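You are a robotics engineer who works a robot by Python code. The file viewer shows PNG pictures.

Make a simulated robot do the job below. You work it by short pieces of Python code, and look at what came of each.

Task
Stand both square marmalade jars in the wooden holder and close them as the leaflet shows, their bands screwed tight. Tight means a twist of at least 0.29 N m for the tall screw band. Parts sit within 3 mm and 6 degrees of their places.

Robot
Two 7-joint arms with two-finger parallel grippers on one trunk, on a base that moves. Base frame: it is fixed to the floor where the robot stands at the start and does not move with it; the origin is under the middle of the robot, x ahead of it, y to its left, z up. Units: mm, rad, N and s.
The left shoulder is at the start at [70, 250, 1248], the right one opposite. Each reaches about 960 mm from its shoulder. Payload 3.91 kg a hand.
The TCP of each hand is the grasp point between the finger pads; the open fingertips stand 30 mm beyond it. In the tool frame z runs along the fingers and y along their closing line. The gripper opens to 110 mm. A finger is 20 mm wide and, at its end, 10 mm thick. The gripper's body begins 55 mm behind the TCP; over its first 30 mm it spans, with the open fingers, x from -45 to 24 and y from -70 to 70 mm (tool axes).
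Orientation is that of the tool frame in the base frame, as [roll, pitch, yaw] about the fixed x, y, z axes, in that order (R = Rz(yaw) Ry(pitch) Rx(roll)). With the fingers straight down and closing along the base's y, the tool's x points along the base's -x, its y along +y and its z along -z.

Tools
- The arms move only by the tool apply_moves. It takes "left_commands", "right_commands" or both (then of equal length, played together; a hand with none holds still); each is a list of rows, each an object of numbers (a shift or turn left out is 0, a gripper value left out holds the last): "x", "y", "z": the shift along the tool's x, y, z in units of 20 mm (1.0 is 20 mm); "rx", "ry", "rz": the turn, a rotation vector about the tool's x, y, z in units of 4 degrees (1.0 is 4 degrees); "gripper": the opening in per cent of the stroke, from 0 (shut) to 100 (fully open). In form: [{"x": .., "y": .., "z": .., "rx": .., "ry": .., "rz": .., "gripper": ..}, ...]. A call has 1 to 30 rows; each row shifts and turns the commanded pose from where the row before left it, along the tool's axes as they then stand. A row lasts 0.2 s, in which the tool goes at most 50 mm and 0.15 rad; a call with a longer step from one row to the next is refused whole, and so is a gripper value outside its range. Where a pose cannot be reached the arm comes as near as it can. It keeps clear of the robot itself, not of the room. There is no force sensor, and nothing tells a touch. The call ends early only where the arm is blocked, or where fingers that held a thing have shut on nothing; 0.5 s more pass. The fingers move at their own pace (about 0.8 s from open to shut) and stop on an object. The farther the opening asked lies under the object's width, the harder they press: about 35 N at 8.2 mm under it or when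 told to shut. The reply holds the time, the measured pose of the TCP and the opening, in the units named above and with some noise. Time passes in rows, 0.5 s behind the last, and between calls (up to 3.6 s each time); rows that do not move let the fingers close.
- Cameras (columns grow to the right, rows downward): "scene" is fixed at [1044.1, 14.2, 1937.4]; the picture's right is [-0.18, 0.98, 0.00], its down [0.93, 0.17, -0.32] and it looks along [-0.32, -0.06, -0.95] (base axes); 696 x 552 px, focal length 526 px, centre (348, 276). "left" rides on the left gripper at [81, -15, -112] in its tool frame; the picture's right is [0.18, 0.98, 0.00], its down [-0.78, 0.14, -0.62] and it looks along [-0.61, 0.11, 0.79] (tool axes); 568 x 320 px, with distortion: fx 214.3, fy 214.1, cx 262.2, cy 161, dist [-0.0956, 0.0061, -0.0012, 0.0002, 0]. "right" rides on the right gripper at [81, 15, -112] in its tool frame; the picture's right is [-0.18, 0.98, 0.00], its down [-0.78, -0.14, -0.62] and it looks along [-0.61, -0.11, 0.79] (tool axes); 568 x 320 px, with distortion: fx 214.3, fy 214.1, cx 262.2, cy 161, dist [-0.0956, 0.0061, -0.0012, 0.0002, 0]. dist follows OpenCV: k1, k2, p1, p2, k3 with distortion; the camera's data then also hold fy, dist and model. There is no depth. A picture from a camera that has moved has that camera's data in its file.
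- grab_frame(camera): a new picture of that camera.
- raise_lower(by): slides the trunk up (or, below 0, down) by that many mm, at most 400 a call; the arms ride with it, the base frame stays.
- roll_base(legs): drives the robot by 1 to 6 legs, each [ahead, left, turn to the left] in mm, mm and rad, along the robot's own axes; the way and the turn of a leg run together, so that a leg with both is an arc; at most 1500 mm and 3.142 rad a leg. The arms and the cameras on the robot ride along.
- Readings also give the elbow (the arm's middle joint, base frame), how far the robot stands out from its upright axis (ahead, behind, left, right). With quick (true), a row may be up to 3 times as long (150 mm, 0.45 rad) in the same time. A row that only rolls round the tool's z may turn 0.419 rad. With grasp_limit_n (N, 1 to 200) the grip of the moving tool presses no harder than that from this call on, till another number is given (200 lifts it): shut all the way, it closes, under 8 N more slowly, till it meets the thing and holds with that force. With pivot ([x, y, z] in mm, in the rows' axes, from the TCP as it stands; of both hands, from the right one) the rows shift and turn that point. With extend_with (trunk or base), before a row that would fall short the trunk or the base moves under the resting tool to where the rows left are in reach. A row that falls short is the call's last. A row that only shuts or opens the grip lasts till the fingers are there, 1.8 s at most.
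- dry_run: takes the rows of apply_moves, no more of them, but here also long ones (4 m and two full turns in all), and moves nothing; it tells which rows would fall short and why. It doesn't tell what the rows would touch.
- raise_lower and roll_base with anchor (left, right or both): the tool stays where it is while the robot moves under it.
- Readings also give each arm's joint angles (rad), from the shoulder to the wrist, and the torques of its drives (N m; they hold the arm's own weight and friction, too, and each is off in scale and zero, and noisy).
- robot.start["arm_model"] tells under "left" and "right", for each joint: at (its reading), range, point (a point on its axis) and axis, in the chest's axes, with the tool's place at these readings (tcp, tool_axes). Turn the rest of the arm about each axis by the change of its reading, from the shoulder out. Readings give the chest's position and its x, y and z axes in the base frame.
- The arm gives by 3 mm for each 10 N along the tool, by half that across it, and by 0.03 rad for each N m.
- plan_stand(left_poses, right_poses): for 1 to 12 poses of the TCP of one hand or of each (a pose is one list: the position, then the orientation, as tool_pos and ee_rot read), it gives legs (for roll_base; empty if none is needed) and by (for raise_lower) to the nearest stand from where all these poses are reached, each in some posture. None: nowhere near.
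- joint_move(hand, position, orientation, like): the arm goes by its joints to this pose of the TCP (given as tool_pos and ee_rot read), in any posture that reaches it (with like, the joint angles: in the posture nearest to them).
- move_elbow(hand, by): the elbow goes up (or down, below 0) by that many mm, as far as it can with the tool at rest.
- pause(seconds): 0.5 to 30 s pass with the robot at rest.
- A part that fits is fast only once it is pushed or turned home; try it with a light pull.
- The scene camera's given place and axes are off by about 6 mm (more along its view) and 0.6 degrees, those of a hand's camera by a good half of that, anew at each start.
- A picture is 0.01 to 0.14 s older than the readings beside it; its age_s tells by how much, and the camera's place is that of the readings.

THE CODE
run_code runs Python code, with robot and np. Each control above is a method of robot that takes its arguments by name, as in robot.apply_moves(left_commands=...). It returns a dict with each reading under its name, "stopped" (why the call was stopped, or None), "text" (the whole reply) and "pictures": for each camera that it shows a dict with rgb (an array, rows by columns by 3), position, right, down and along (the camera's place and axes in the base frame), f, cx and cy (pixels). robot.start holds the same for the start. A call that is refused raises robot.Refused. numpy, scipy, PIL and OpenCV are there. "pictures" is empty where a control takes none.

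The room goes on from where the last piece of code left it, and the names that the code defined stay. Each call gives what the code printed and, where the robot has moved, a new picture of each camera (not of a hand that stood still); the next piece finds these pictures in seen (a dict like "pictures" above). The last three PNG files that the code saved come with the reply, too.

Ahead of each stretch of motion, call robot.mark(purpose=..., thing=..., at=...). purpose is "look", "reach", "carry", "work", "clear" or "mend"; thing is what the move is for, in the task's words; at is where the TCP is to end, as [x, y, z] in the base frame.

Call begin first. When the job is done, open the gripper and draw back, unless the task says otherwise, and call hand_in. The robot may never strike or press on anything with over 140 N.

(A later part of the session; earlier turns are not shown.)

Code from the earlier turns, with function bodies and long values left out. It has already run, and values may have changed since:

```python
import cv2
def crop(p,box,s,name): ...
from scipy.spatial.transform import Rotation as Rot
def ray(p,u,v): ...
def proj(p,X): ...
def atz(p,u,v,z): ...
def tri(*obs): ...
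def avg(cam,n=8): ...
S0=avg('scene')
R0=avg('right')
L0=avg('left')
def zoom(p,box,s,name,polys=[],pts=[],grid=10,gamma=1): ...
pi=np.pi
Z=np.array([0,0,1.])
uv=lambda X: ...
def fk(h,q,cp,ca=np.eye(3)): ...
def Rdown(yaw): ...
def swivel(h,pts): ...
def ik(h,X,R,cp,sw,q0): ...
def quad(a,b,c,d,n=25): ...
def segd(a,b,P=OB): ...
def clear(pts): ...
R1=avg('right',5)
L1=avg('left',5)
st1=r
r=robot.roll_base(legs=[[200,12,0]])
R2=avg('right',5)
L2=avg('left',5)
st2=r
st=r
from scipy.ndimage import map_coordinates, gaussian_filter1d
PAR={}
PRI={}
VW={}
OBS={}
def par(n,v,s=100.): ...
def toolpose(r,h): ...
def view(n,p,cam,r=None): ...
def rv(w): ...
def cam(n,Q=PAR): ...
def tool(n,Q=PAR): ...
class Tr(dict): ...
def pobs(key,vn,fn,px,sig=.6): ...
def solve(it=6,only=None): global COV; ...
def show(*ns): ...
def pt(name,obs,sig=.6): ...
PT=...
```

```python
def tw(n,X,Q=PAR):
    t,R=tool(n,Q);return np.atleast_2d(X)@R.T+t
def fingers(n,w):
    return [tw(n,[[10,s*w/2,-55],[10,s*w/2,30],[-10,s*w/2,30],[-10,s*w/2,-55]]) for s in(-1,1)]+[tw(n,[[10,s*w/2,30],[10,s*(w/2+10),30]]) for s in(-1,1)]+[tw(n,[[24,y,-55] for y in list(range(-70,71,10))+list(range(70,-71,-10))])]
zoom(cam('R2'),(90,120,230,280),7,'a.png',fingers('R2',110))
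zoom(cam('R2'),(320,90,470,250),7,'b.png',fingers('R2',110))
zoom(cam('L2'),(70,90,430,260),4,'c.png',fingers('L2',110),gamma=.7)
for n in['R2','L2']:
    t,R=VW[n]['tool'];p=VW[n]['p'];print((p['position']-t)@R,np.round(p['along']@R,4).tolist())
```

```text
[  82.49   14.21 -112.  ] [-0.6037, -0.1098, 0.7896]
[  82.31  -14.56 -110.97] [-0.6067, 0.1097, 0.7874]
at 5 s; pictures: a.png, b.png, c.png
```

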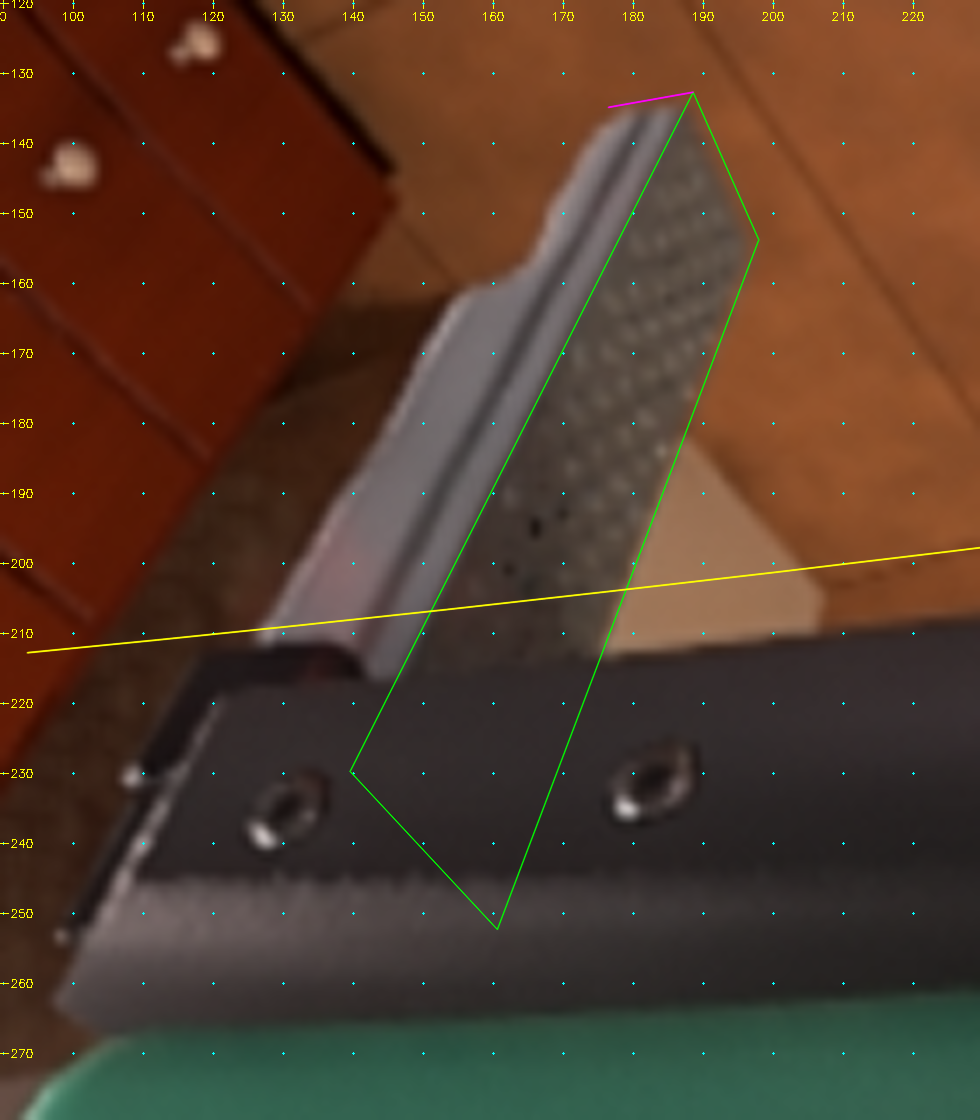

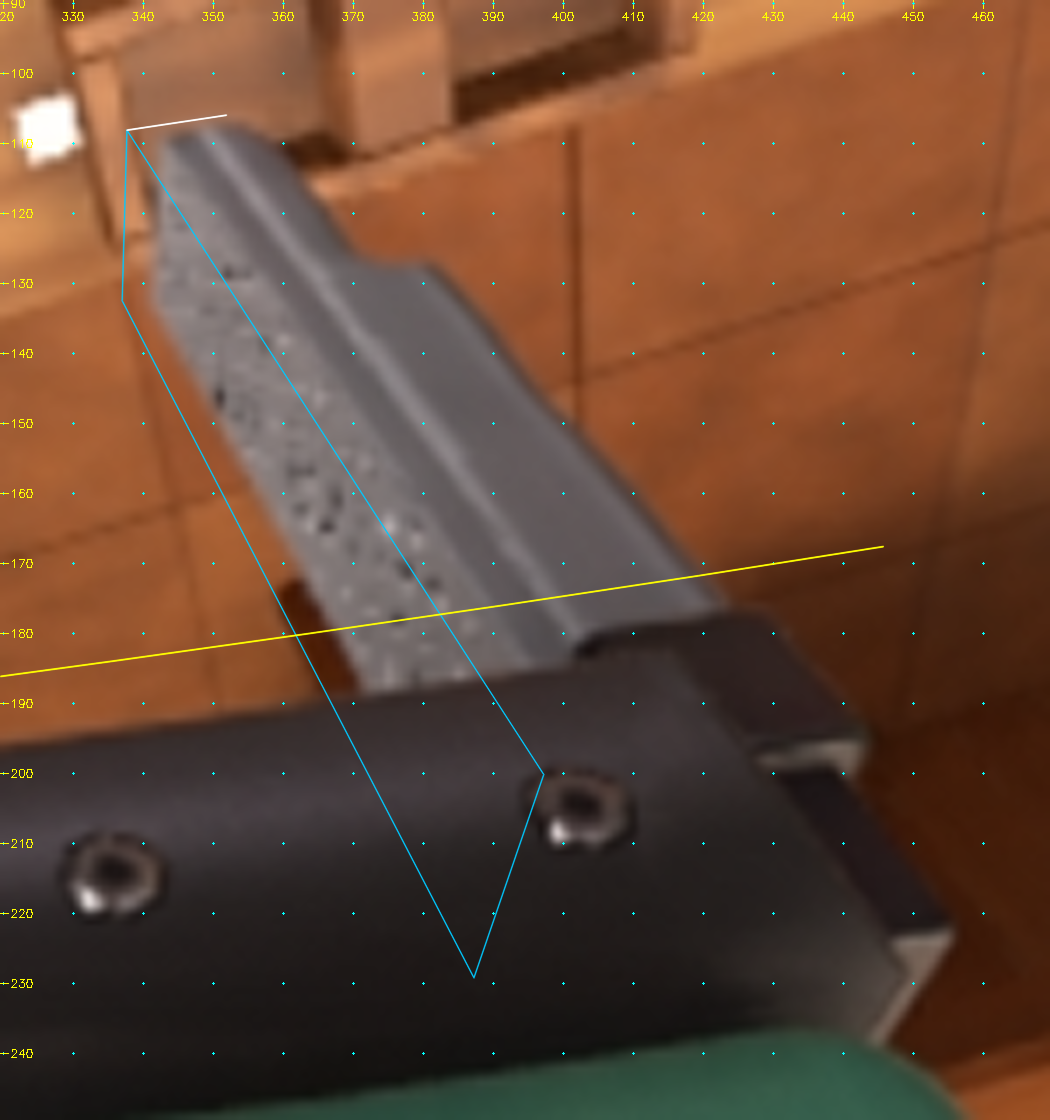

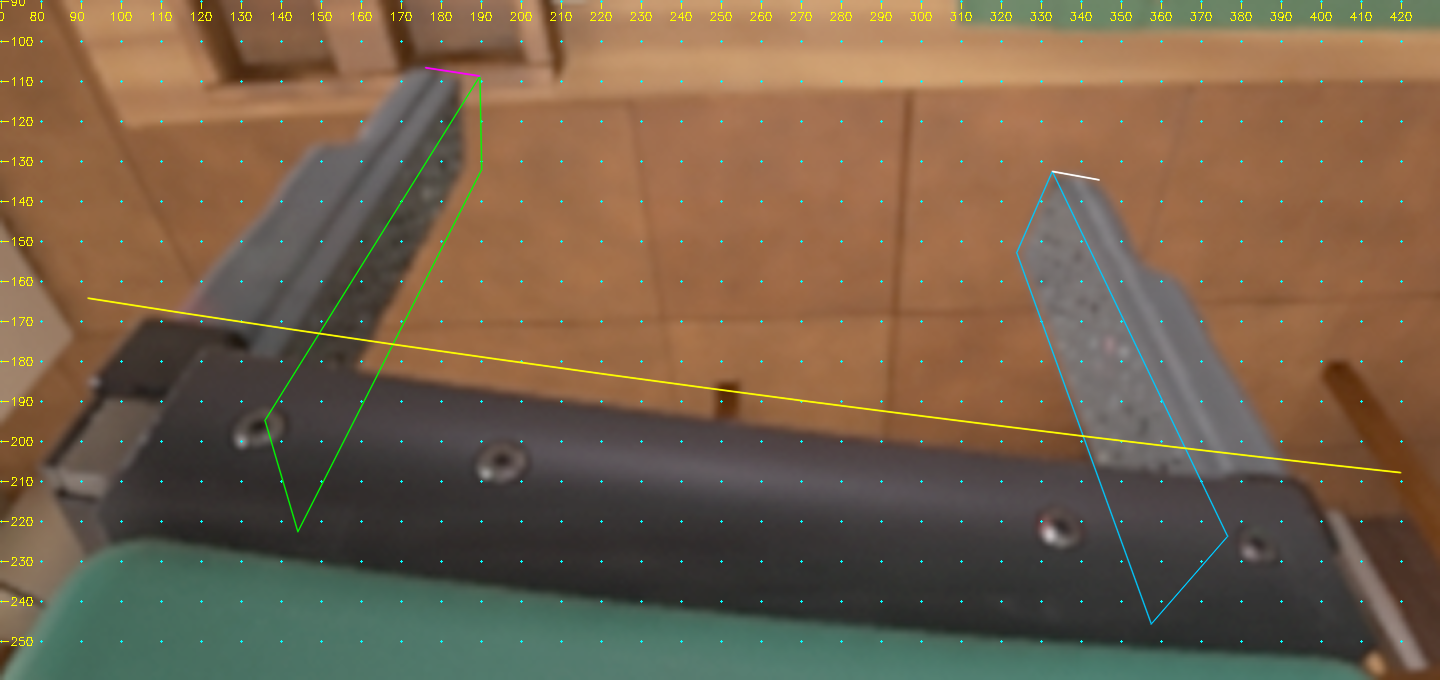

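```python
for n in['R0','R1','R2','L0','L1','L2']:
    t,R=VW[n]['tool'];p=VW[n]['p'];print(n,p['position'],(p['position']-t)@R,np.round(p['along']@R,4).tolist(),p['along'].tolist(),p['right'].tolist())
def mount(h):
    s=1 if h=='right' else -1
    az=np.arctan2(.1781,.984)*s;rad=np.array([np.cos(az),np.sin(az),0]);a=np.arccos(.7886)
    al=-np.sin(a)*rad+np.cos(a)*Z;ri=np.array([-np.sin(az),np.cos(az),0])
    return np.array([81.3,14.7*s,-111.7]),np.c_[ri,np.cross(al,ri),al]
def camtool(p,h):
    m,Cm=mount(h);R=Rot.from_matrix(np.c_[p['right'],p['down'],p['along']]@Cm.T).as_matrix();return p['position']-R@m,R
def view(n,p,cam,r=None):
    VW[n]=dict(p=p,cam=cam,lin=(p['rgb']/255.)**1.0*255)
    if cam!='scene':
        VW[n]['tool']=camtool(p,cam);par('v_'+n,np.zeros(6),[.25,.25,.25,.0005,.0005,.0005])
for n in list(VW): view(n,VW[n]['p'],VW[n]['cam'])
EP={}
def eobs(key,vn,fn,s,w=2.5,sig=.5,col=None,thr=4,mask=None,ridge=False):
    """fn(Q,s)->Nx3 ; col: colour direction (3) whose gradient along +normal is maximal, None = any"""
    s=np.array(s,float);c=cam(vn);a=proj(c,fn(PAR,s));b=proj(c,fn(PAR,s+1e-3));t=b-a;t/=np.linalg.norm(t,axis=1)[:,None]
    nrm=np.c_[-t[:,1],t[:,0]];d=np.arange(-w-2,w+2.01,.1);im=VW[vn]['lin'];H,W=im.shape[:2]
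    X=a[:,None]+d[None,:,None]*nrm[:,None]
    pr=np.stack([map_coordinates(im[...,k],[X[...,1],X[...,0]],order=3,mode='nearest') for k in range(3)],-1)
    g=gaussian_filter1d(pr,5,axis=1,order=0 if ridge else 1)*(1 if ridge else 10)
    m=np.linalg.norm(g,axis=2) if col is None else g@(np.array(col)/np.linalg.norm(col))
    m[:,np.abs(d)>w]=-1e9;i=m.argmax(1);mm=m.max(1)
    px=a+d[i][:,None]*nrm
    ok=(mm>thr)&(np.abs(d[i])<w-.15)&(px[:,0]>1.5)&(px[:,0]<W-2.5)&(px[:,1]>1.5)&(px[:,1]<H-2.5)
    if mask is not None: ok&=mask(px)
    OBS.pop((key,vn),None);EP.pop((key,vn),None)
    if ok.sum()<2: return 0
    s,px,nrm=s[ok],px[ok],nrm[ok];sg=sig*max(1,np.sqrt(len(s)/8))
    f=lambda Q:((proj(cam(vn,Q),fn(Q,s))-px)*nrm).sum(1)/sg
    f.c=.8/sg;f.sg=sg;OBS[key,vn]=f;EP[key,vn]=(px,fn,s);return len(s)
def line(a,b): return lambda Q,s:np.array(a(Q)).ravel()*(1-s[:,None])+np.array(b(Q)).ravel()*s[:,None]
def rep(flt=lambda k:True):
    print('; '.join(f"{k[0]}/{k[1]} n{len(EP[k][0])} {np.mean(OBS[k](PAR))*OBS[k].sg:.2f}~{np.std(OBS[k](PAR))*OBS[k].sg:.2f}" for k in EP if flt(k) and k in OBS))
def vz(vn,box,s,name,polys=[],**k): zoom(cam(vn),box,s,name,polys,[v[0] for kk,v in EP.items() if kk[1]==vn],**k)
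par('scr',[21,32,56,-63],10);par('fing',[10,30,0],[.5,.3,.2])
for vn,px in {'R2':[[130.8,235.5],[182.8,231.2],[335.8,214.2],[402.2,205]],'L2':[[134.5,196.5],[195.3,205.2],[334.6,221.8],[384.4,226.5]]}.items():
    pobs('scr',vn,lambda Q,vn=vn:tw(vn,[[Q['scr'][0],y,Q['scr'][3]] for y in(-Q['scr'][2],-Q['scr'][1],Q['scr'][1],Q['scr'][2])],Q),px,.4)
def fingobs(vn,wd,w=4,zmin=-15):
    for sg in(-1,1):
        eobs(f'fb{sg}',vn,lambda Q,s,sg=sg:tw(vn,np.c_[0*s-Q['fing'][0],0*s+sg*(wd/2+Q['fing'][2]),s],Q),np.linspace(zmin,25,16),w)
        eobs(f'ft{sg}',vn,lambda Q,s,sg=sg:tw(vn,np.c_[s,0*s+sg*(wd/2+Q['fing'][2]),0*s+Q['fing'][1]],Q),np.linspace(-7,7,8),w)
        eobs(f'ff{sg}',vn,lambda Q,s,sg=sg:tw(vn,np.c_[0*s+Q['fing'][0],sg*(wd/2+s),0*s+Q['fing'][1]],Q),np.linspace(2,6,4),w)
PAR['m_left'][:]=0;PAR['m_right'][:]=0
for w in(4,2):
    for vn in['R2','L2','R1','L1']:fingobs(vn,110,w)
    solve()
show('m_scene','m_left','m_right','scr','fing',*PT);rep()
print([OBS['scr',v](PAR)*.4 for v in['R2','L2']])
vz('R2',(120,90,430,250),5,'a.png',fingers('R2',110))
vz('L2',(110,90,420,250),5,'b.png',fingers('L2',110),gamma=.7)
```

```text
R0 [ 389.7 -321.7 1189.8] [  81.29   13.86 -111.53] [-0.6058, -0.1103, 0.788] [0.6052, -0.1098, -0.7885] [0.17809999999999998, 0.984, -0.0003]
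R1 [ 389.6 -322.5 1318.5] [  81.71   12.81 -110.94] [-0.6044, -0.1132, 0.7887] [0.6022, -0.11100000000000002, -0.7907] [0.1795, 0.9838000000000001, -0.0014]
R2 [ 588.2 -310.3 1319.5] [  82.49   14.21 -112.  ] [-0.6037, -0.1098, 0.7896] [0.6031, -0.1076, -0.7904] [0.1779, 0.984, 0.0016999999999999997]
L0 [ 424.   147.1 1143.5] [  81.71  -15.17 -111.56] [-0.6062, 0.1103, 0.7876] [0.6047000000000001, 0.11119999999999998, -0.7885999999999999] [-0.17809999999999998, 0.984, 0.0021]
L1 [ 425.7  147.5 1273.5] [  81.92  -13.96 -113.17] [-0.6046, 0.1098, 0.7889] [0.6031, 0.1115, -0.7898] [-0.1789, 0.9839, 0.0023]
L2 [ 623.5  159.2 1273.1] [  82.31  -14.56 -110.97] [-0.6067, 0.1097, 0.7874] [0.6052, 0.11139999999999999, -0.7883] [-0.1784, 0.9839, 0.0022]
m_scene [-0.95 -2.24  6.68  7.38  0.75 -5.3 ] +- [4.27 4.38 3.13 3.74 3.54 2.69]
m_left [ 2.46  0.37  1.44  0.88 -2.05 -4.49] +- [0.32 0.46 0.64 2.84 1.9  1.12]
m_right [-0.99 -2.74  4.53 -6.11  3.81  1.69] +- [0.31 0.43 0.63 2.55 1.81 1.02]
scr [ 16.7   28.52  51.89 -60.21] +- [0.74 0.38 0.64 0.7 ]
fing [ 9.91 29.96  0.06] +- [0.09 0.3  0.19]
gBL [603.78 169.57 758.18] +- [1.42 1.08 2.08]
jBR [490.67  83.8  759.62] +- [1.23 1.   3.43]
jTL [ 436.6  -358.94 1015.35] +- [0.86 0.77 2.63]
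p_r1 [ 745.74 -226.41  766.17] +- [1.45 0.93 1.86]
p_r2 [ 723.27 -128.91  765.91] +- [1.4  0.98 1.99]
p_l1 [701.49 -31.86 772.31] +- [1.36 0.89 1.89]
p_l2 [678.92  65.39 772.34] +- [1.37 0.99 2.59]
p_b1 [ 618.06 -133.5   774.02] +- [1.33 0.92 1.78]
p_j1 [ 632.72 -268.32  867.24] +- [1.25 0.78 1.95]
p_j2 [598.58  25.19 868.6 ] +- [1.33 1.27 1.8 ]
sL [ 867.32 -175.56  755.92] +- [1.79 1.16 2.47]
sR [811.47  70.86 751.82] +- [1.73 1.12 2.59]
rk [697.9  119.67 751.37] +- [1.51 0.99 2.62]
tc [ 968.79 -246.58  748.96] +- [1.93 1.46 3.  ]
fb-1/R2 n16 -0.09~0.18; ft-1/R2 n8 -0.12~0.11; ff-1/R2 n4 0.21~0.76; fb1/R2 n5 1.40~0.55; ft1/R2 n6 1.14~1.00; ff1/R2 n3 -0.35~0.73; fb-1/L2 n14 0.12~0.19; ft-1/L2 n4 0.32~0.11; ff-1/L2 n2 -0.73~0.50; fb1/L2 n16 -0.11~0.17; ft1/L2 n8 -0.21~0.09; ff1/L2 n4 -0.60~0.37; fb-1/R1 n15 -0.05~0.14; ft-1/R1 n8 -0.12~0.11; ff-1/R1 n4 -0.39~0.31; fb1/R1 n7 -0.23~1.16; ft1/R1 n7 -0.05~0.84; ff1/R1 n4 -0.14~1.00; fb-1/L1 n13 -0.16~0.67; ft-1/L1 n3 -0.23~0.95; ff-1/L1 n4 -0.06~0.57; fb1/L1 n16 -0.11~0.41; ft1/L1 n8 -0.02~0.13; ff1/L1 n3 -0.24~0.17
[array([ 0.1 , -0.41,  0.25, -0.18,  0.04,  0.18, -0.33,  0.04]), array([-11.18,  -0.65,  -8.5 ,  -0.09,   0.1 ,   0.84,   1.57,   0.9 ])]
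at 5 s; pictures: a.png, b.png
```

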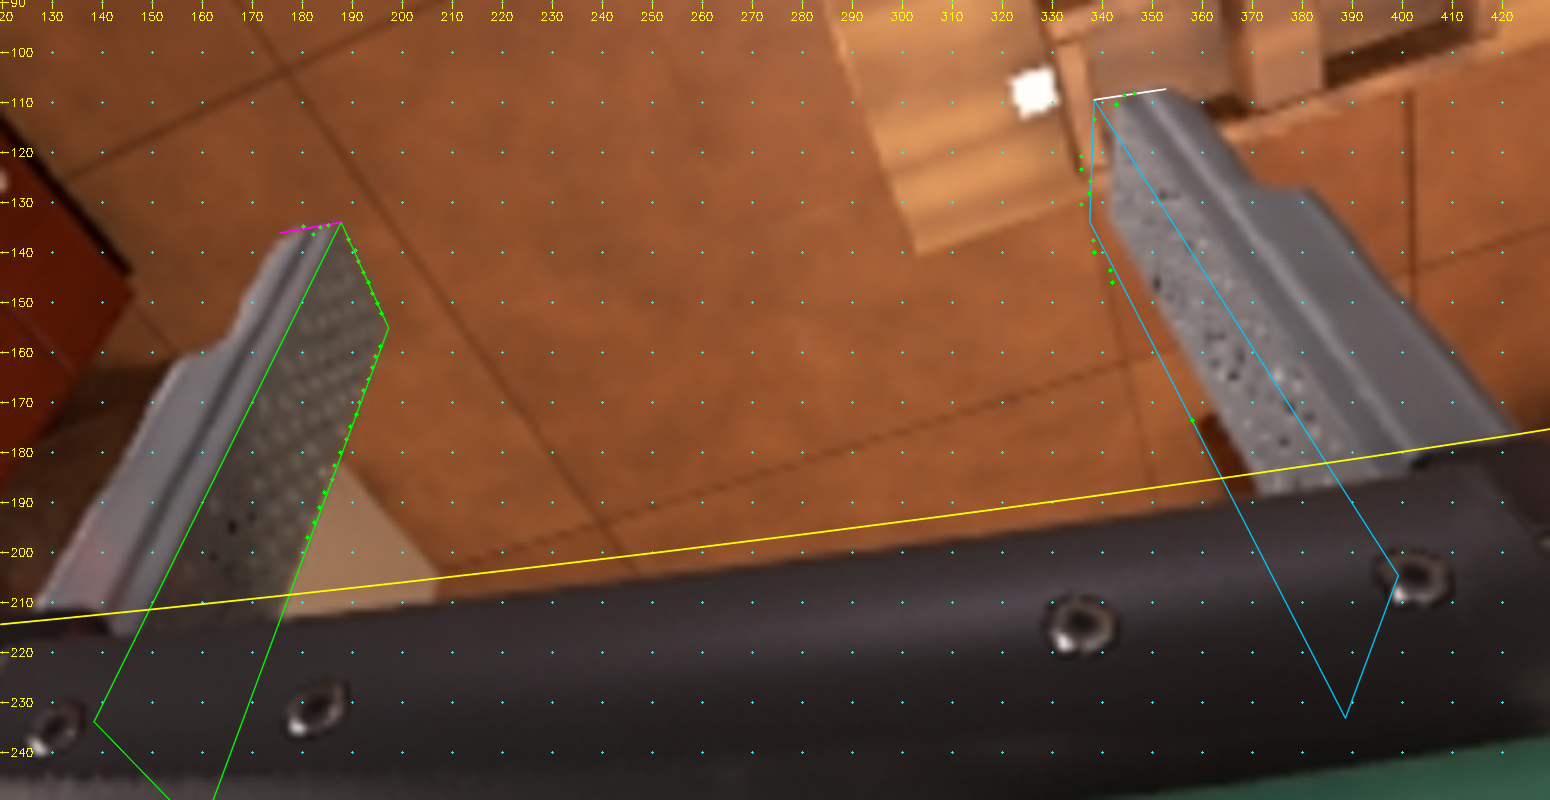

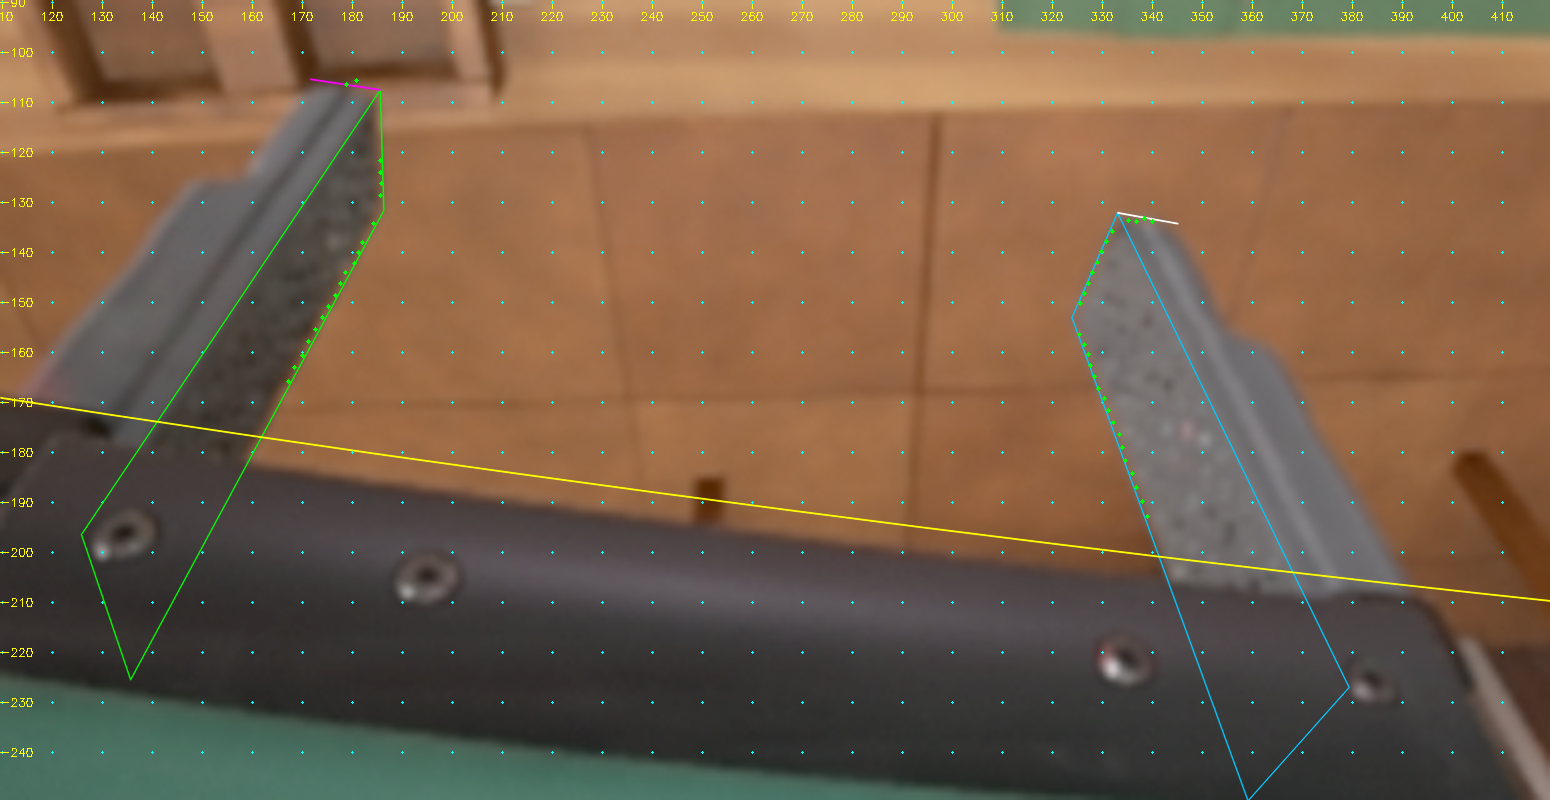

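```python
def drop(f):
    for k in list(OBS):
        if f(k): OBS.pop(k);EP.pop(k,None)
drop(lambda k:k[0][0]=='f' or k[0]=='scr')
RD={'R0':robot.start,'L0':robot.start,'R1':st1,'L1':st1,'R2':st2,'L2':st2}
for n in RD: par('v_'+n,np.zeros(6),[.6,.6,.6,.001,.001,.001])
for vn,px in {'R2':[[187.3,134.7],[197,154.5],[342.7,109.3],[341.3,133]],'L2':[[184.5,108.5],[185.7,131.5],[333,133],[324,153]]}.items():
    pobs('fc',vn,lambda Q,vn=vn:tw(vn,[[10,-55,30],[-10,-55,30],[10,55,30],[-10,55,30]],Q),px,.5);OBS['fc',vn].c=100
solve();show('m_left','m_right');print([OBS['fc',v](PAR)*.5 for v in['R2','L2']])
par('fing',[10,30,0],[.5,.3,.5])
for w in(2.5,1.5):
    for vn in['R2','L2','R1','L1']:fingobs(vn,110,w)
    drop(lambda k:k[0]=='fc' or k[0][:2]=='ff')
    solve()
PAR.pop('scr')
for vn,px in {'R2':[[130.8,235.5],[182.8,231.2],[335.8,214.2],[402.2,205]],'L2':[[134.5,196.5],[195.3,205.2],[334.6,221.8],[384.4,226.5]]}.items():
    c=cam(vn);t,R=tool(vn)
    for u,v in px:
        o,d=ray(c,u,v);o=(o-t)@R;d=d@R;print(vn,o+d*(20-o[0])/d[0])
show('m_scene','m_left','m_right','fing',*['v_'+n for n in RD],*PT);rep()
vz('R2',(120,90,430,250),5,'a.png',fingers('R2',110))
```

```text
m_left [ 2.91 -0.52  1.97 -1.89 -3.18 -4.41] +- [0.66 0.61 0.55 3.57 3.44 2.17]
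m_right [-2.27 -3.01  8.85 -5.3   3.91  1.78] +- [0.56 0.52 0.5  3.12 2.98 2.1 ]
[array([ 0.11, -0.91,  0.17,  0.99, -0.32, -0.72, -0.08,  0.72]), array([ 0.37, -0.54, -0.02,  0.59, -0.05, -0.48, -0.19,  0.49])]
R2 [ 20.   -48.27 -62.05]
R2 [ 20.   -26.87 -61.98]
R2 [ 20.    25.71 -61.94]
R2 [ 20.    47.29 -62.05]
L2 [ 20.   -46.5  -61.94]
L2 [ 20.   -25.   -62.01]
L2 [ 20.    26.82 -62.25]
L2 [ 20.    48.53 -62.33]
m_scene [-1.72 -1.45  4.94  6.61  0.61 -4.16] +- [4.29 4.4  3.34 3.83 3.56 3.26]
m_left [ 2.63 -0.26  0.95 -2.6  -2.45 -2.24] +- [0.53 0.64 1.36 3.22 3.05 1.44]
m_right [-2.24 -2.11  7.3  -3.61  3.9   2.97] +- [0.45 0.58 1.31 2.78 2.66 1.35]
fing [10.01 29.95  0.45] +- [0.49 0.3  0.44]
v_R0 [-0.38 -0.09 -0.35 -0.28  0.45  0.12] +- [0.53 0.52 0.56 0.93 0.95 0.94]
v_L0 [-0.15 -0.04  0.1  -0.14  0.    0.04] +- [0.55 0.54 0.57 0.96 0.97 0.96]
v_R1 [ 0.07  0.62  0.23  0.88 -0.2   0.13] +- [0.54 0.53 0.57 0.91 0.93 0.95]
v_L1 [ 0.  0. -0.  0. -0.  0.] +- [0.6 0.6 0.6 1.  1.  1. ]
v_R2 [ 0.36 -0.34 -0.03 -0.48 -0.41 -0.21] +- [0.54 0.53 0.58 0.93 0.95 0.97]
v_L2 [ 0.12 -0.13  0.07 -0.21 -0.09  0.14] +- [0.55 0.55 0.58 0.93 0.96 0.97]
gBL [605.33 169.79 755.57] +- [1.8  1.3  2.61]
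jBR [491.35  83.75 756.62] +- [1.59 1.17 3.84]
jTL [ 437.36 -360.05 1014.74] +- [1.24 0.94 2.97]
p_r1 [ 746.71 -227.83  764.23] +- [1.85 1.25 2.37]
p_r2 [ 724.5  -130.12  763.94] +- [1.78 1.29 2.45]
p_l1 [702.8  -32.63 769.43] +- [1.73 1.2  2.36]
p_l2 [680.27  65.1  769.11] +- [1.74 1.24 2.99]
p_b1 [ 618.88 -134.67  772.07] +- [1.67 1.16 2.23]
p_j1 [ 633.73 -269.66  864.89] +- [1.58 0.95 2.32]
p_j2 [599.92  24.48 866.25] +- [1.65 1.45 2.22]
sL [ 868.83 -176.83  752.57] +- [2.16 1.52 2.9 ]
sR [813.39  70.44 750.74] +- [2.08 1.44 2.94]
rk [699.47 119.7  749.86] +- [1.87 1.25 3.01]
tc [ 970.56 -248.38  746.65] +- [2.37 1.86 3.45]
fb-1/R2 n16 -0.01~0.21; ft-1/R2 n8 -0.05~0.11; fb1/R2 n16 -0.08~0.34; ft1/R2 n7 -0.02~0.38; fb-1/L2 n16 -0.02~0.16; ft-1/L2 n8 -0.00~0.23; fb1/L2 n16 -0.01~0.19; ft1/L2 n8 -0.08~0.11; fb-1/R1 n16 0.00~0.14; ft-1/R1 n8 0.05~0.10; fb1/R1 n16 0.00~0.11; ft1/R1 n8 0.04~0.20; fb-1/L1 n15 -0.09~0.37; ft-1/L1 n8 0.10~0.21; fb1/L1 n16 -0.07~0.38; ft1/L1 n8 0.11~0.14
at 5 s; pictures: a.png
```

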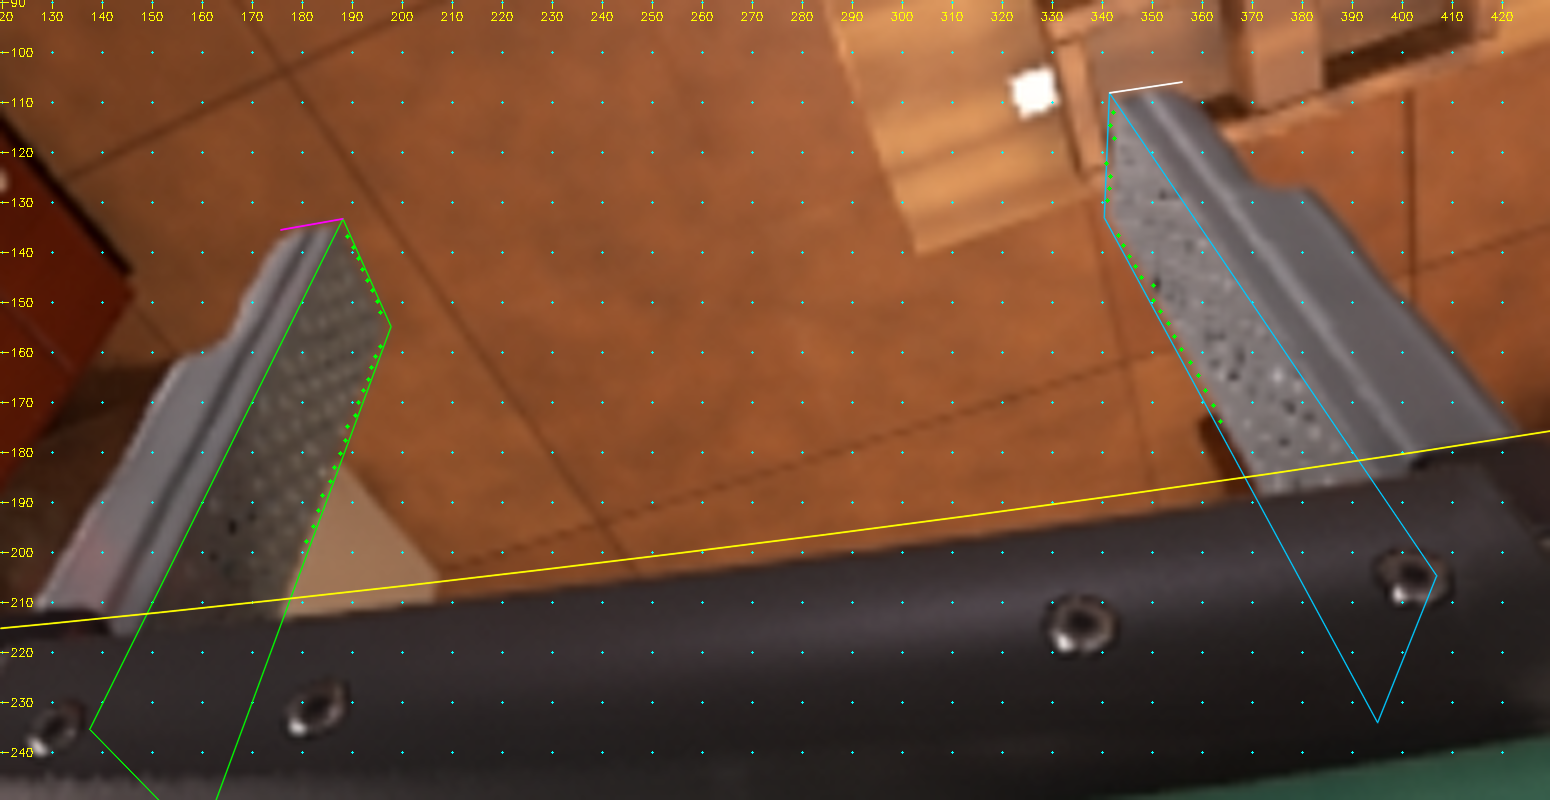

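```python
par('scr',[18,27,49,-61],10);PRI['fing']=(np.array([10,30,0.3]),np.array([.6,.4,.8]))
for c in['left','right']:PRI['m_'+c]=(np.zeros(6),np.array([3,3,6,.005,.005,.005]))
for vn,px in {'R2':[[130.8,235.5],[182.8,231.2],[335.8,214.2],[402.2,205]],'L2':[[134.5,196.5],[195.3,205.2],[334.6,221.8],[384.4,226.5]]}.items():
    pobs('scr',vn,lambda Q,vn=vn:tw(vn,[[Q['scr'][0],y,Q['scr'][3]] for y in(-Q['scr'][2],-Q['scr'][1],Q['scr'][1],Q['scr'][2])],Q),px,.4)
par('H',[841,-53,.22],[20,20,.1]);par('Hd',[39,59,14,782],10);par('zt',[749],10)
def loc(c,X):
    X=np.atleast_2d(np.array(X,float));co,si=np.cos(c[2]),np.sin(c[2]);return np.c_[c[0]+co*X[:,0]-si*X[:,1],c[1]+si*X[:,0]+co*X[:,1],X[:,2]]
def dens(P,n=8):
    P=np.array(P,float);return np.concatenate([P[i]+(P[(i+1)%len(P)]-P[i])*np.linspace(0,1,n,endpoint=False)[:,None] for i in range(len(P))])
def hpoly():
    a,p,t,z=PAR['Hd'];zt=PAR['zt'][0]
    return [loc(PAR['H'],dens([[-a,s*p-a,z],[a,s*p-a,z],[a,s*p+a,z],[-a,s*p+a,z]])) for s in(-1,1)]+[loc(PAR['H'],dens([[-a-t,-p-a-t,zz],[a+t,-p-a-t,zz],[a+t,p+a+t,zz],[-a-t,p+a+t,zz]])) for zz in(z,zt)]
def hp(i,j,k,m,top=1,tu=0):
    return lambda Q:loc(Q['H'],[i*(Q['Hd'][0]+tu*Q['Hd'][2]),j*Q['Hd'][1]+k*Q['Hd'][0]+m*Q['Hd'][2],Q['Hd'][3] if top else Q['zt'][0]])
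HP={(-1,-1,-1,0):[('S0',287.7,341.2),('R2',335.7,96.7),('L2',112.5,79.5)],
(-1,-1,1,0):[('S0',324.5,340),('R2',367.5,85.5),('L2',145,77)],
(-1,1,-1,0):[('S0',342,339.3),('R2',382,80.3),('L2',161,75.3)],
(-1,1,1,0):[('S0',379,338),('R2',414,69),('L2',194.5,72.8)],
(1,-1,-1,0):[('S0',287.7,377.7),('L2',124.5,110.5)],
(1,-1,1,0):[('S0',325,376),('R2',370.3,112.3),('L2',155,108.5)],
(1,1,-1,0):[('S0',343,375.3),('R2',384.3,107.5)],
(1,1,1,0):[('S0',381,374),('R2',414.5,97.7),('L2',202,105.5)],
(-1,1,1,1,1,1):[('S0',385,331.2),('R2',419,61.5),('L2',200,64.8)],
(-1,-1,-1,-1,1,1):[('R2',329,94),('L2',106,73.5)],
(1,-1,-1,-1,1,1):[('S0',282,384.5)],(1,1,1,1,1,1):[('S0',387.7,380.5)],
(-1,-1,-1,-1,0,1):[('R2',326,88.7),('R1',330.5,149)],(-1,1,1,1,0,1):[('R2',411.5,57.5),('R1',402.5,125.5),('L2',203,62)]}
for k,o in HP.items():
    for v,a,b in o:pobs('hp'+str(k),v,hp(*k),[a,b])
OBS['tc','z']=lambda Q:(Q['tc'][2:]-Q['zt'])/1.
solve(10);show('m_scene','m_left','m_right','fing','scr','H','Hd','zt',*PT);print(PAR['H'][2])
def circ(c,r,z,s=None):
    s=np.linspace(0,2*pi,48,endpoint=False) if s is None else s
    return np.c_[c[0]+r*np.cos(s),c[1]+r*np.sin(s),z+0*s]
def jpoly(c,a=37,ch=6,zs=(0,92)):
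    return [loc(c,dens([[a,a-ch,z],[a-ch,a,z],[-a+ch,a,z],[-a,a-ch,z],[-a,-a+ch,z],[-a+ch,-a,z],[a-ch,-a,z],[a,-a+ch,z]],3)) for z in PAR['zt'][0]+np.array(zs)]
j1=[*PAR['p_j1'][:2],.42];j2=[*PAR['p_j2'][:2],.15]
pl=hpoly()+jpoly(j1)+jpoly(j2)
vz('S0',(230,220,420,395),7,'a.png',pl,gamma=.8)
vz('R2',(250,0,460,150),7,'b.png',pl)
vz('R0',(270,60,500,180),6,'c.png',pl)
```

```text
m_scene [ 0.35 -0.56  3.57  7.33 -0.08 -7.08] +- [4.12 4.31 3.06 3.82 3.45 2.29]
m_left [ 2.16 -0.51  0.11 -4.64  0.19 -3.5 ] +- [0.31 0.66 1.99 2.9  1.74 1.2 ]
m_right [-2.62 -1.92  6.48 -3.64  6.01  2.79] +- [0.28 0.63 1.91 2.6  1.61 1.09]
fing [10.09 29.96  0.74] +- [0.58 0.4  0.65]
scr [ 23.7   24.72  45.13 -65.18] +- [0.92 0.42 0.76 1.21]
H [841.64 -51.69   0.22] +- [1.9  0.65 0.  ]
Hd [ 40.24  60.26  14.19 786.36] +- [0.25 0.33 0.43 2.39]
zt [751.57] +- [2.7]
gBL [604.74 170.63 756.96] +- [1.89 1.14 2.67]
jBR [491.25  84.37 758.44] +- [1.78 1.05 3.88]
jTL [ 437.43 -360.29 1014.23] +- [1.46 0.92 3.03]
p_r1 [ 747.21 -226.82  764.65] +- [1.97 0.88 2.51]
p_r2 [ 724.81 -129.08  764.83] +- [1.93 0.94 2.63]
p_l1 [702.76 -31.66 770.29] +- [1.88 0.85 2.54]
p_l2 [680.18  65.87 770.51] +- [1.89 1.   3.07]
p_b1 [ 618.94 -133.71  772.54] +- [1.85 0.87 2.47]
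p_j1 [ 633.99 -268.99  864.73] +- [1.75 0.79 2.55]
p_j2 [599.6   25.65 866.84] +- [1.79 1.28 2.42]
sL [ 869.32 -175.38  752.54] +- [2.26 1.08 3.01]
sR [813.27  71.72 752.28] +- [2.17 1.09 3.09]
rk [699.31 120.53 751.38] +- [1.99 1.01 3.14]
tc [ 970.57 -245.86  750.89] +- [2.42 1.36 2.81]
0.22063331736836644
at 5 s; pictures: a.png, b.png, c.png
```

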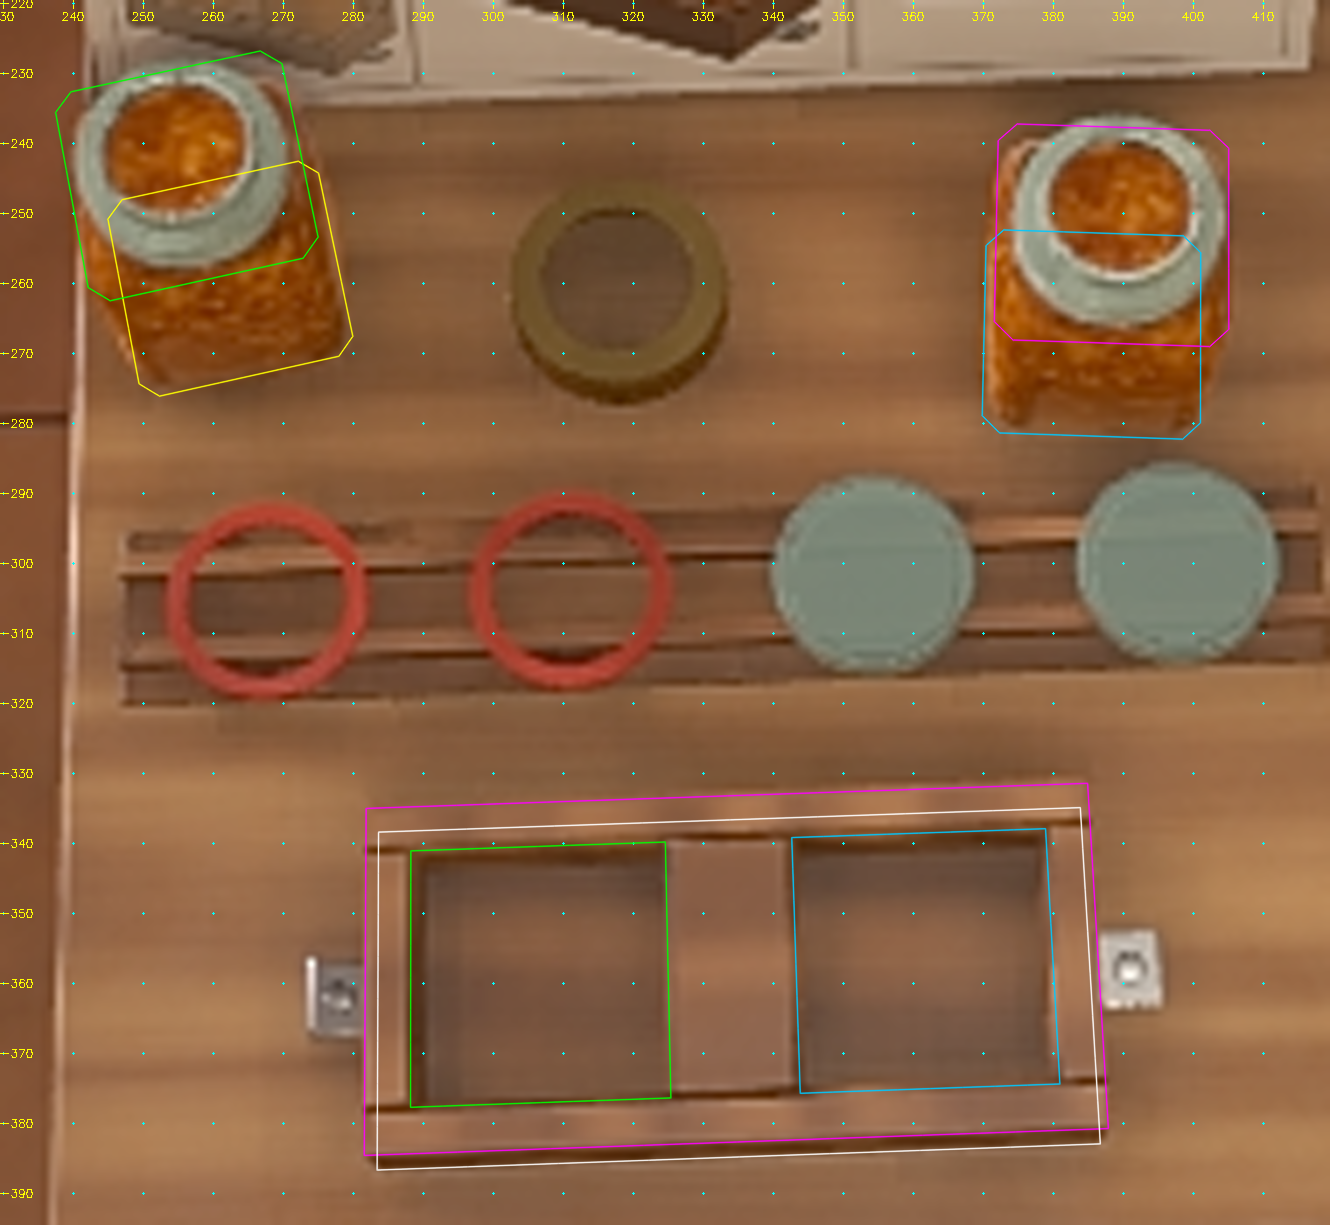

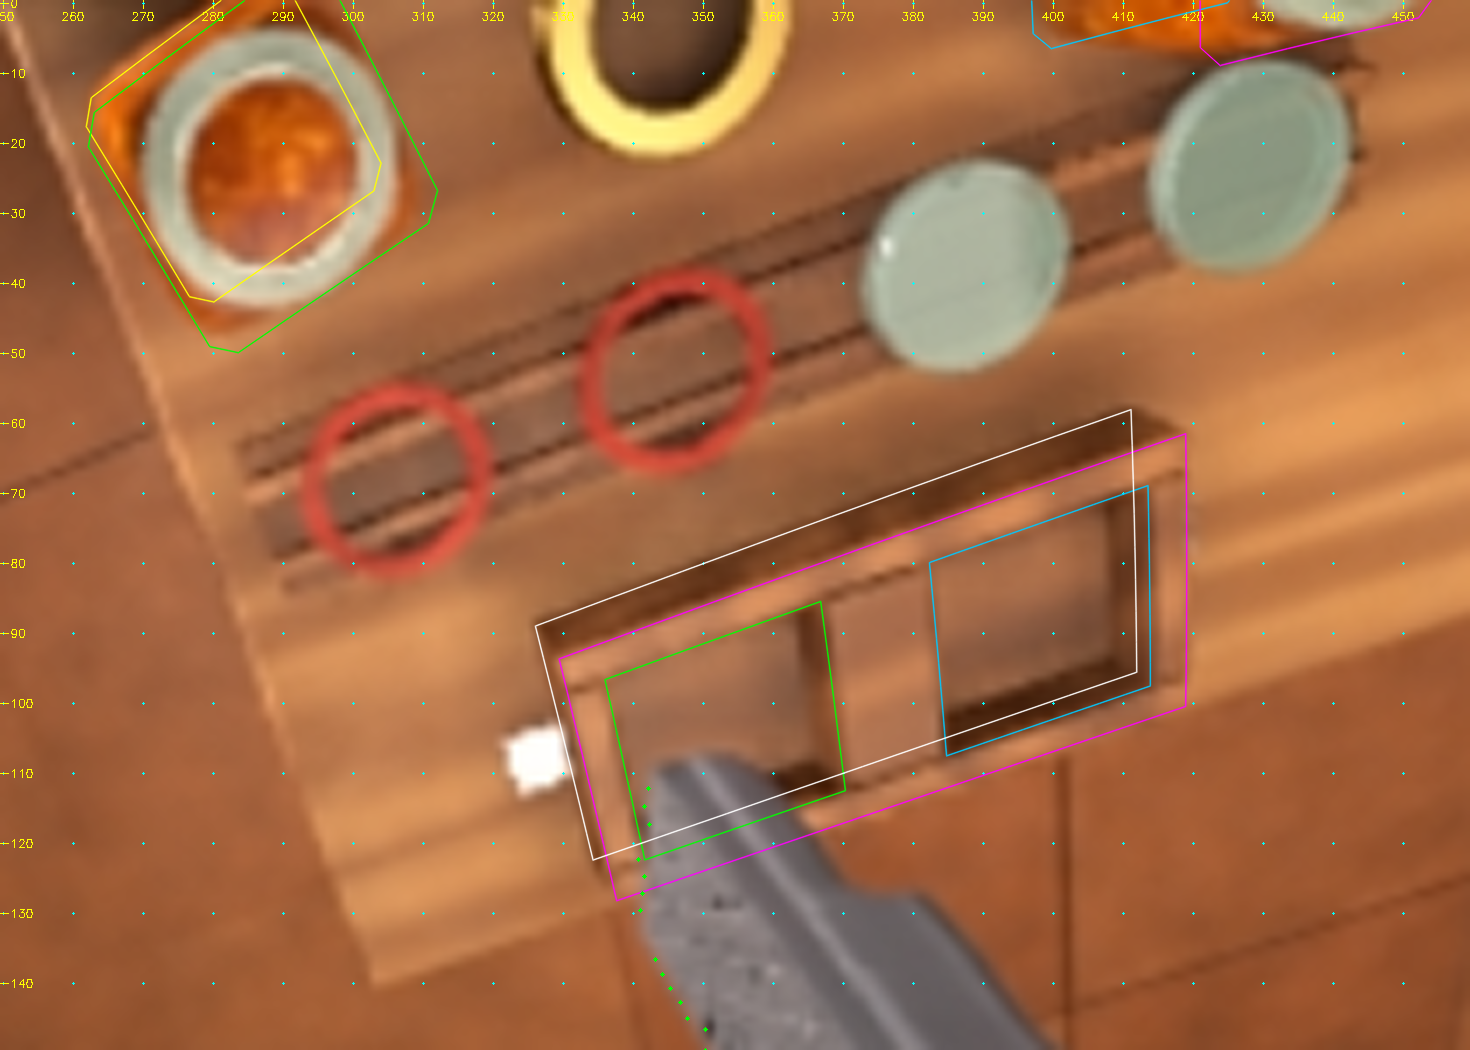

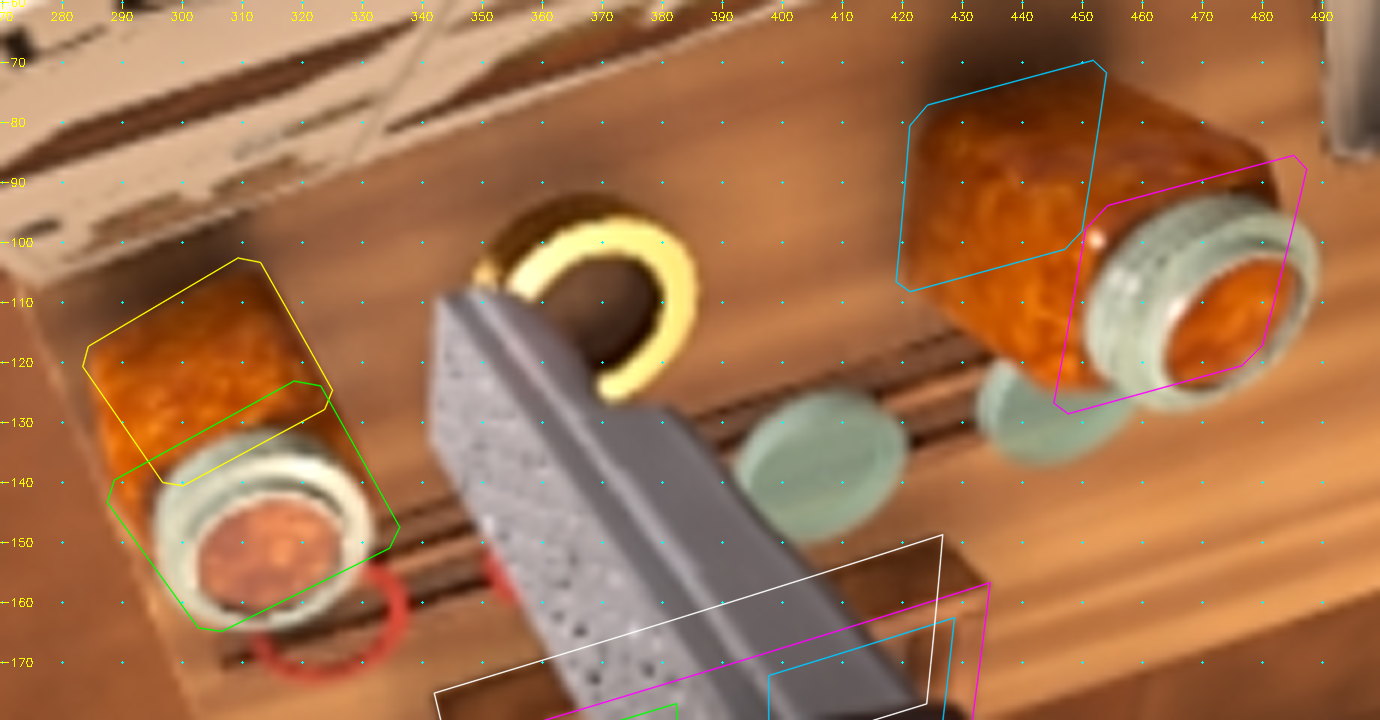

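```python
from scipy.interpolate import CubicSpline
CMD={'right':[np.array([670.1,-324.6,1207.6]),Rdown(0.)],'left':[np.array([705.2,174,1161.7]),Rdown(0.)]}
LOG=[]
def mkrows(h,poses,grip=None):
    p,R=CMD[h];rows=[]
    for i,(p2,R2_) in enumerate(poses):
        d=R.T@(p2-p)/20;w=np.degrees(Rot.from_matrix(R.T@R2_).as_rotvec())/4
        row=dict(x=d[0],y=d[1],z=d[2],rx=w[0],ry=w[1],rz=w[2])
        g=grip[i] if isinstance(grip,(list,np.ndarray)) else grip
        if g is not None: row['gripper']=g/1.1
        rows.append({k:float(v) for k,v in row.items()});p,R=p2,R2_
    return rows
def path(h,way,R=None,step=38,rad=25,rstep=.13,rspan=(0,1),nmin=1):
    p0,Ra=CMD[h];R=Ra if R is None else R
    W=[p0]+[np.array(w,float) for w in way];pts=[W[0]]
    for i in range(1,len(W)-1):
        a,b=W[i-1]-W[i],W[i+1]-W[i];la,lb=np.linalg.norm(a),np.linalg.norm(b)
        A=W[i]+a/la*min(rad,la/2);B=W[i]+b/lb*min(rad,lb/2)
        pts+=[(1-t)**2*A+2*t*(1-t)*W[i]+t*t*B for t in np.linspace(0,1,12)]
    pts=np.array(pts+[W[-1]]);L=np.r_[0,np.cumsum(np.linalg.norm(np.diff(pts,axis=0),axis=1))]
    w=Rot.from_matrix(Ra.T@R).as_rotvec()
    for n in range(nmin,200):
        t=np.arange(n+1)/n;s=.25*t+.75*(3*t*t-2*t**3)
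        q=np.clip((s-rspan[0])/(rspan[1]-rspan[0]),0,1)
        if np.diff(s).max()*L[-1]<=step and np.diff(q).max()*np.linalg.norm(w)<=rstep:break
    return [(np.array([np.interp(a*L[-1],L,pts[:,k]) for k in range(3)]),Ra@rv(w*b)) for a,b in zip(s[1:],q[1:])]
def yawof(R): return np.arctan2(-R[1,0],-R[0,0])
def status(h,r):
    t,R=toolpose(r,h);q=r[h+'_joint angles'];pts=fk(h,q,np.array(r['chest position']),r['chest axes'])[2]
    print(h,'t',r['time_s'],'stopped',r['stopped'],'| cmd',CMD[h][0],round(yawof(CMD[h][1]),3),'err',t-CMD[h][0],'mrad',1e3*Rot.from_matrix(R@CMD[h][1].T).as_rotvec(),'grip',r[h+'_gripper_width'])
    if h in r['pictures']:
        t,R=camtool(r['pictures'][h],h);print('   cam err',t-CMD[h][0],1e3*Rot.from_matrix(R@CMD[h][1].T).as_rotvec())
    print('   q',q,'tau',r[h+'_joint torques'],'swivel %.2f clear %.0f'%(swivel(h,pts),clear(pts)),'chest',r['chest position'])
def run(h,poses,grip=None,**k):
    global st
    rows=mkrows(h,poses,grip)
    d=robot.dry_run(**{h+'_commands':rows})['text']
    if 'every row is in reach' not in d: raise Exception(d)
    r=robot.apply_moves(**{h+'_commands':rows},**k);CMD[h]=[poses[-1][0].copy(),poses[-1][1].copy()];st=r
    LOG.append((h,CMD[h],r));status(h,r)
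    if r['stopped']: print(r['text']);raise Exception('stopped')
    return r
def snap(n,h,k=5):
    view(n,avg(h,k),h)
    if h!='scene':
        t,R=toolpose(st,h);t2,R2_=VW[n]['tool'];RD[n]=st;VW[n]['cmd']=CMD[h]
        par('v_'+n,np.r_[t-t2,Rot.from_matrix(R@R2_.T).as_rotvec()]/2,[.5,.5,.5,.001,.001,.001])
robot.mark(purpose='reach',thing='square marmalade jar',at=[634,-269,838])
r=run('right',path('right',[[634,-269,965]],Rdown(.42)))
snap('R3','right')
vz('R3',(100,0,568,230),3.4,'a.png',pl,grid=20)
```

```text
right t 7.5 stopped None | cmd [ 634. -269.  965.] 0.42 err [-2.3  2.4 -1.2] mrad [ 3.08 -3.   -0.4 ] grip 110.0
   q [0.648, 1.007, -1.126, 2.091, -2.152, 1.475, -2.562] tau [10.35, 13.43, 7.15, 4.0, -0.22, 0.46, 0.11] swivel -0.19 clear 200 chest [204.7, 9.4, 1378.2]
at 8 s; pictures: scene, right, a.png
```

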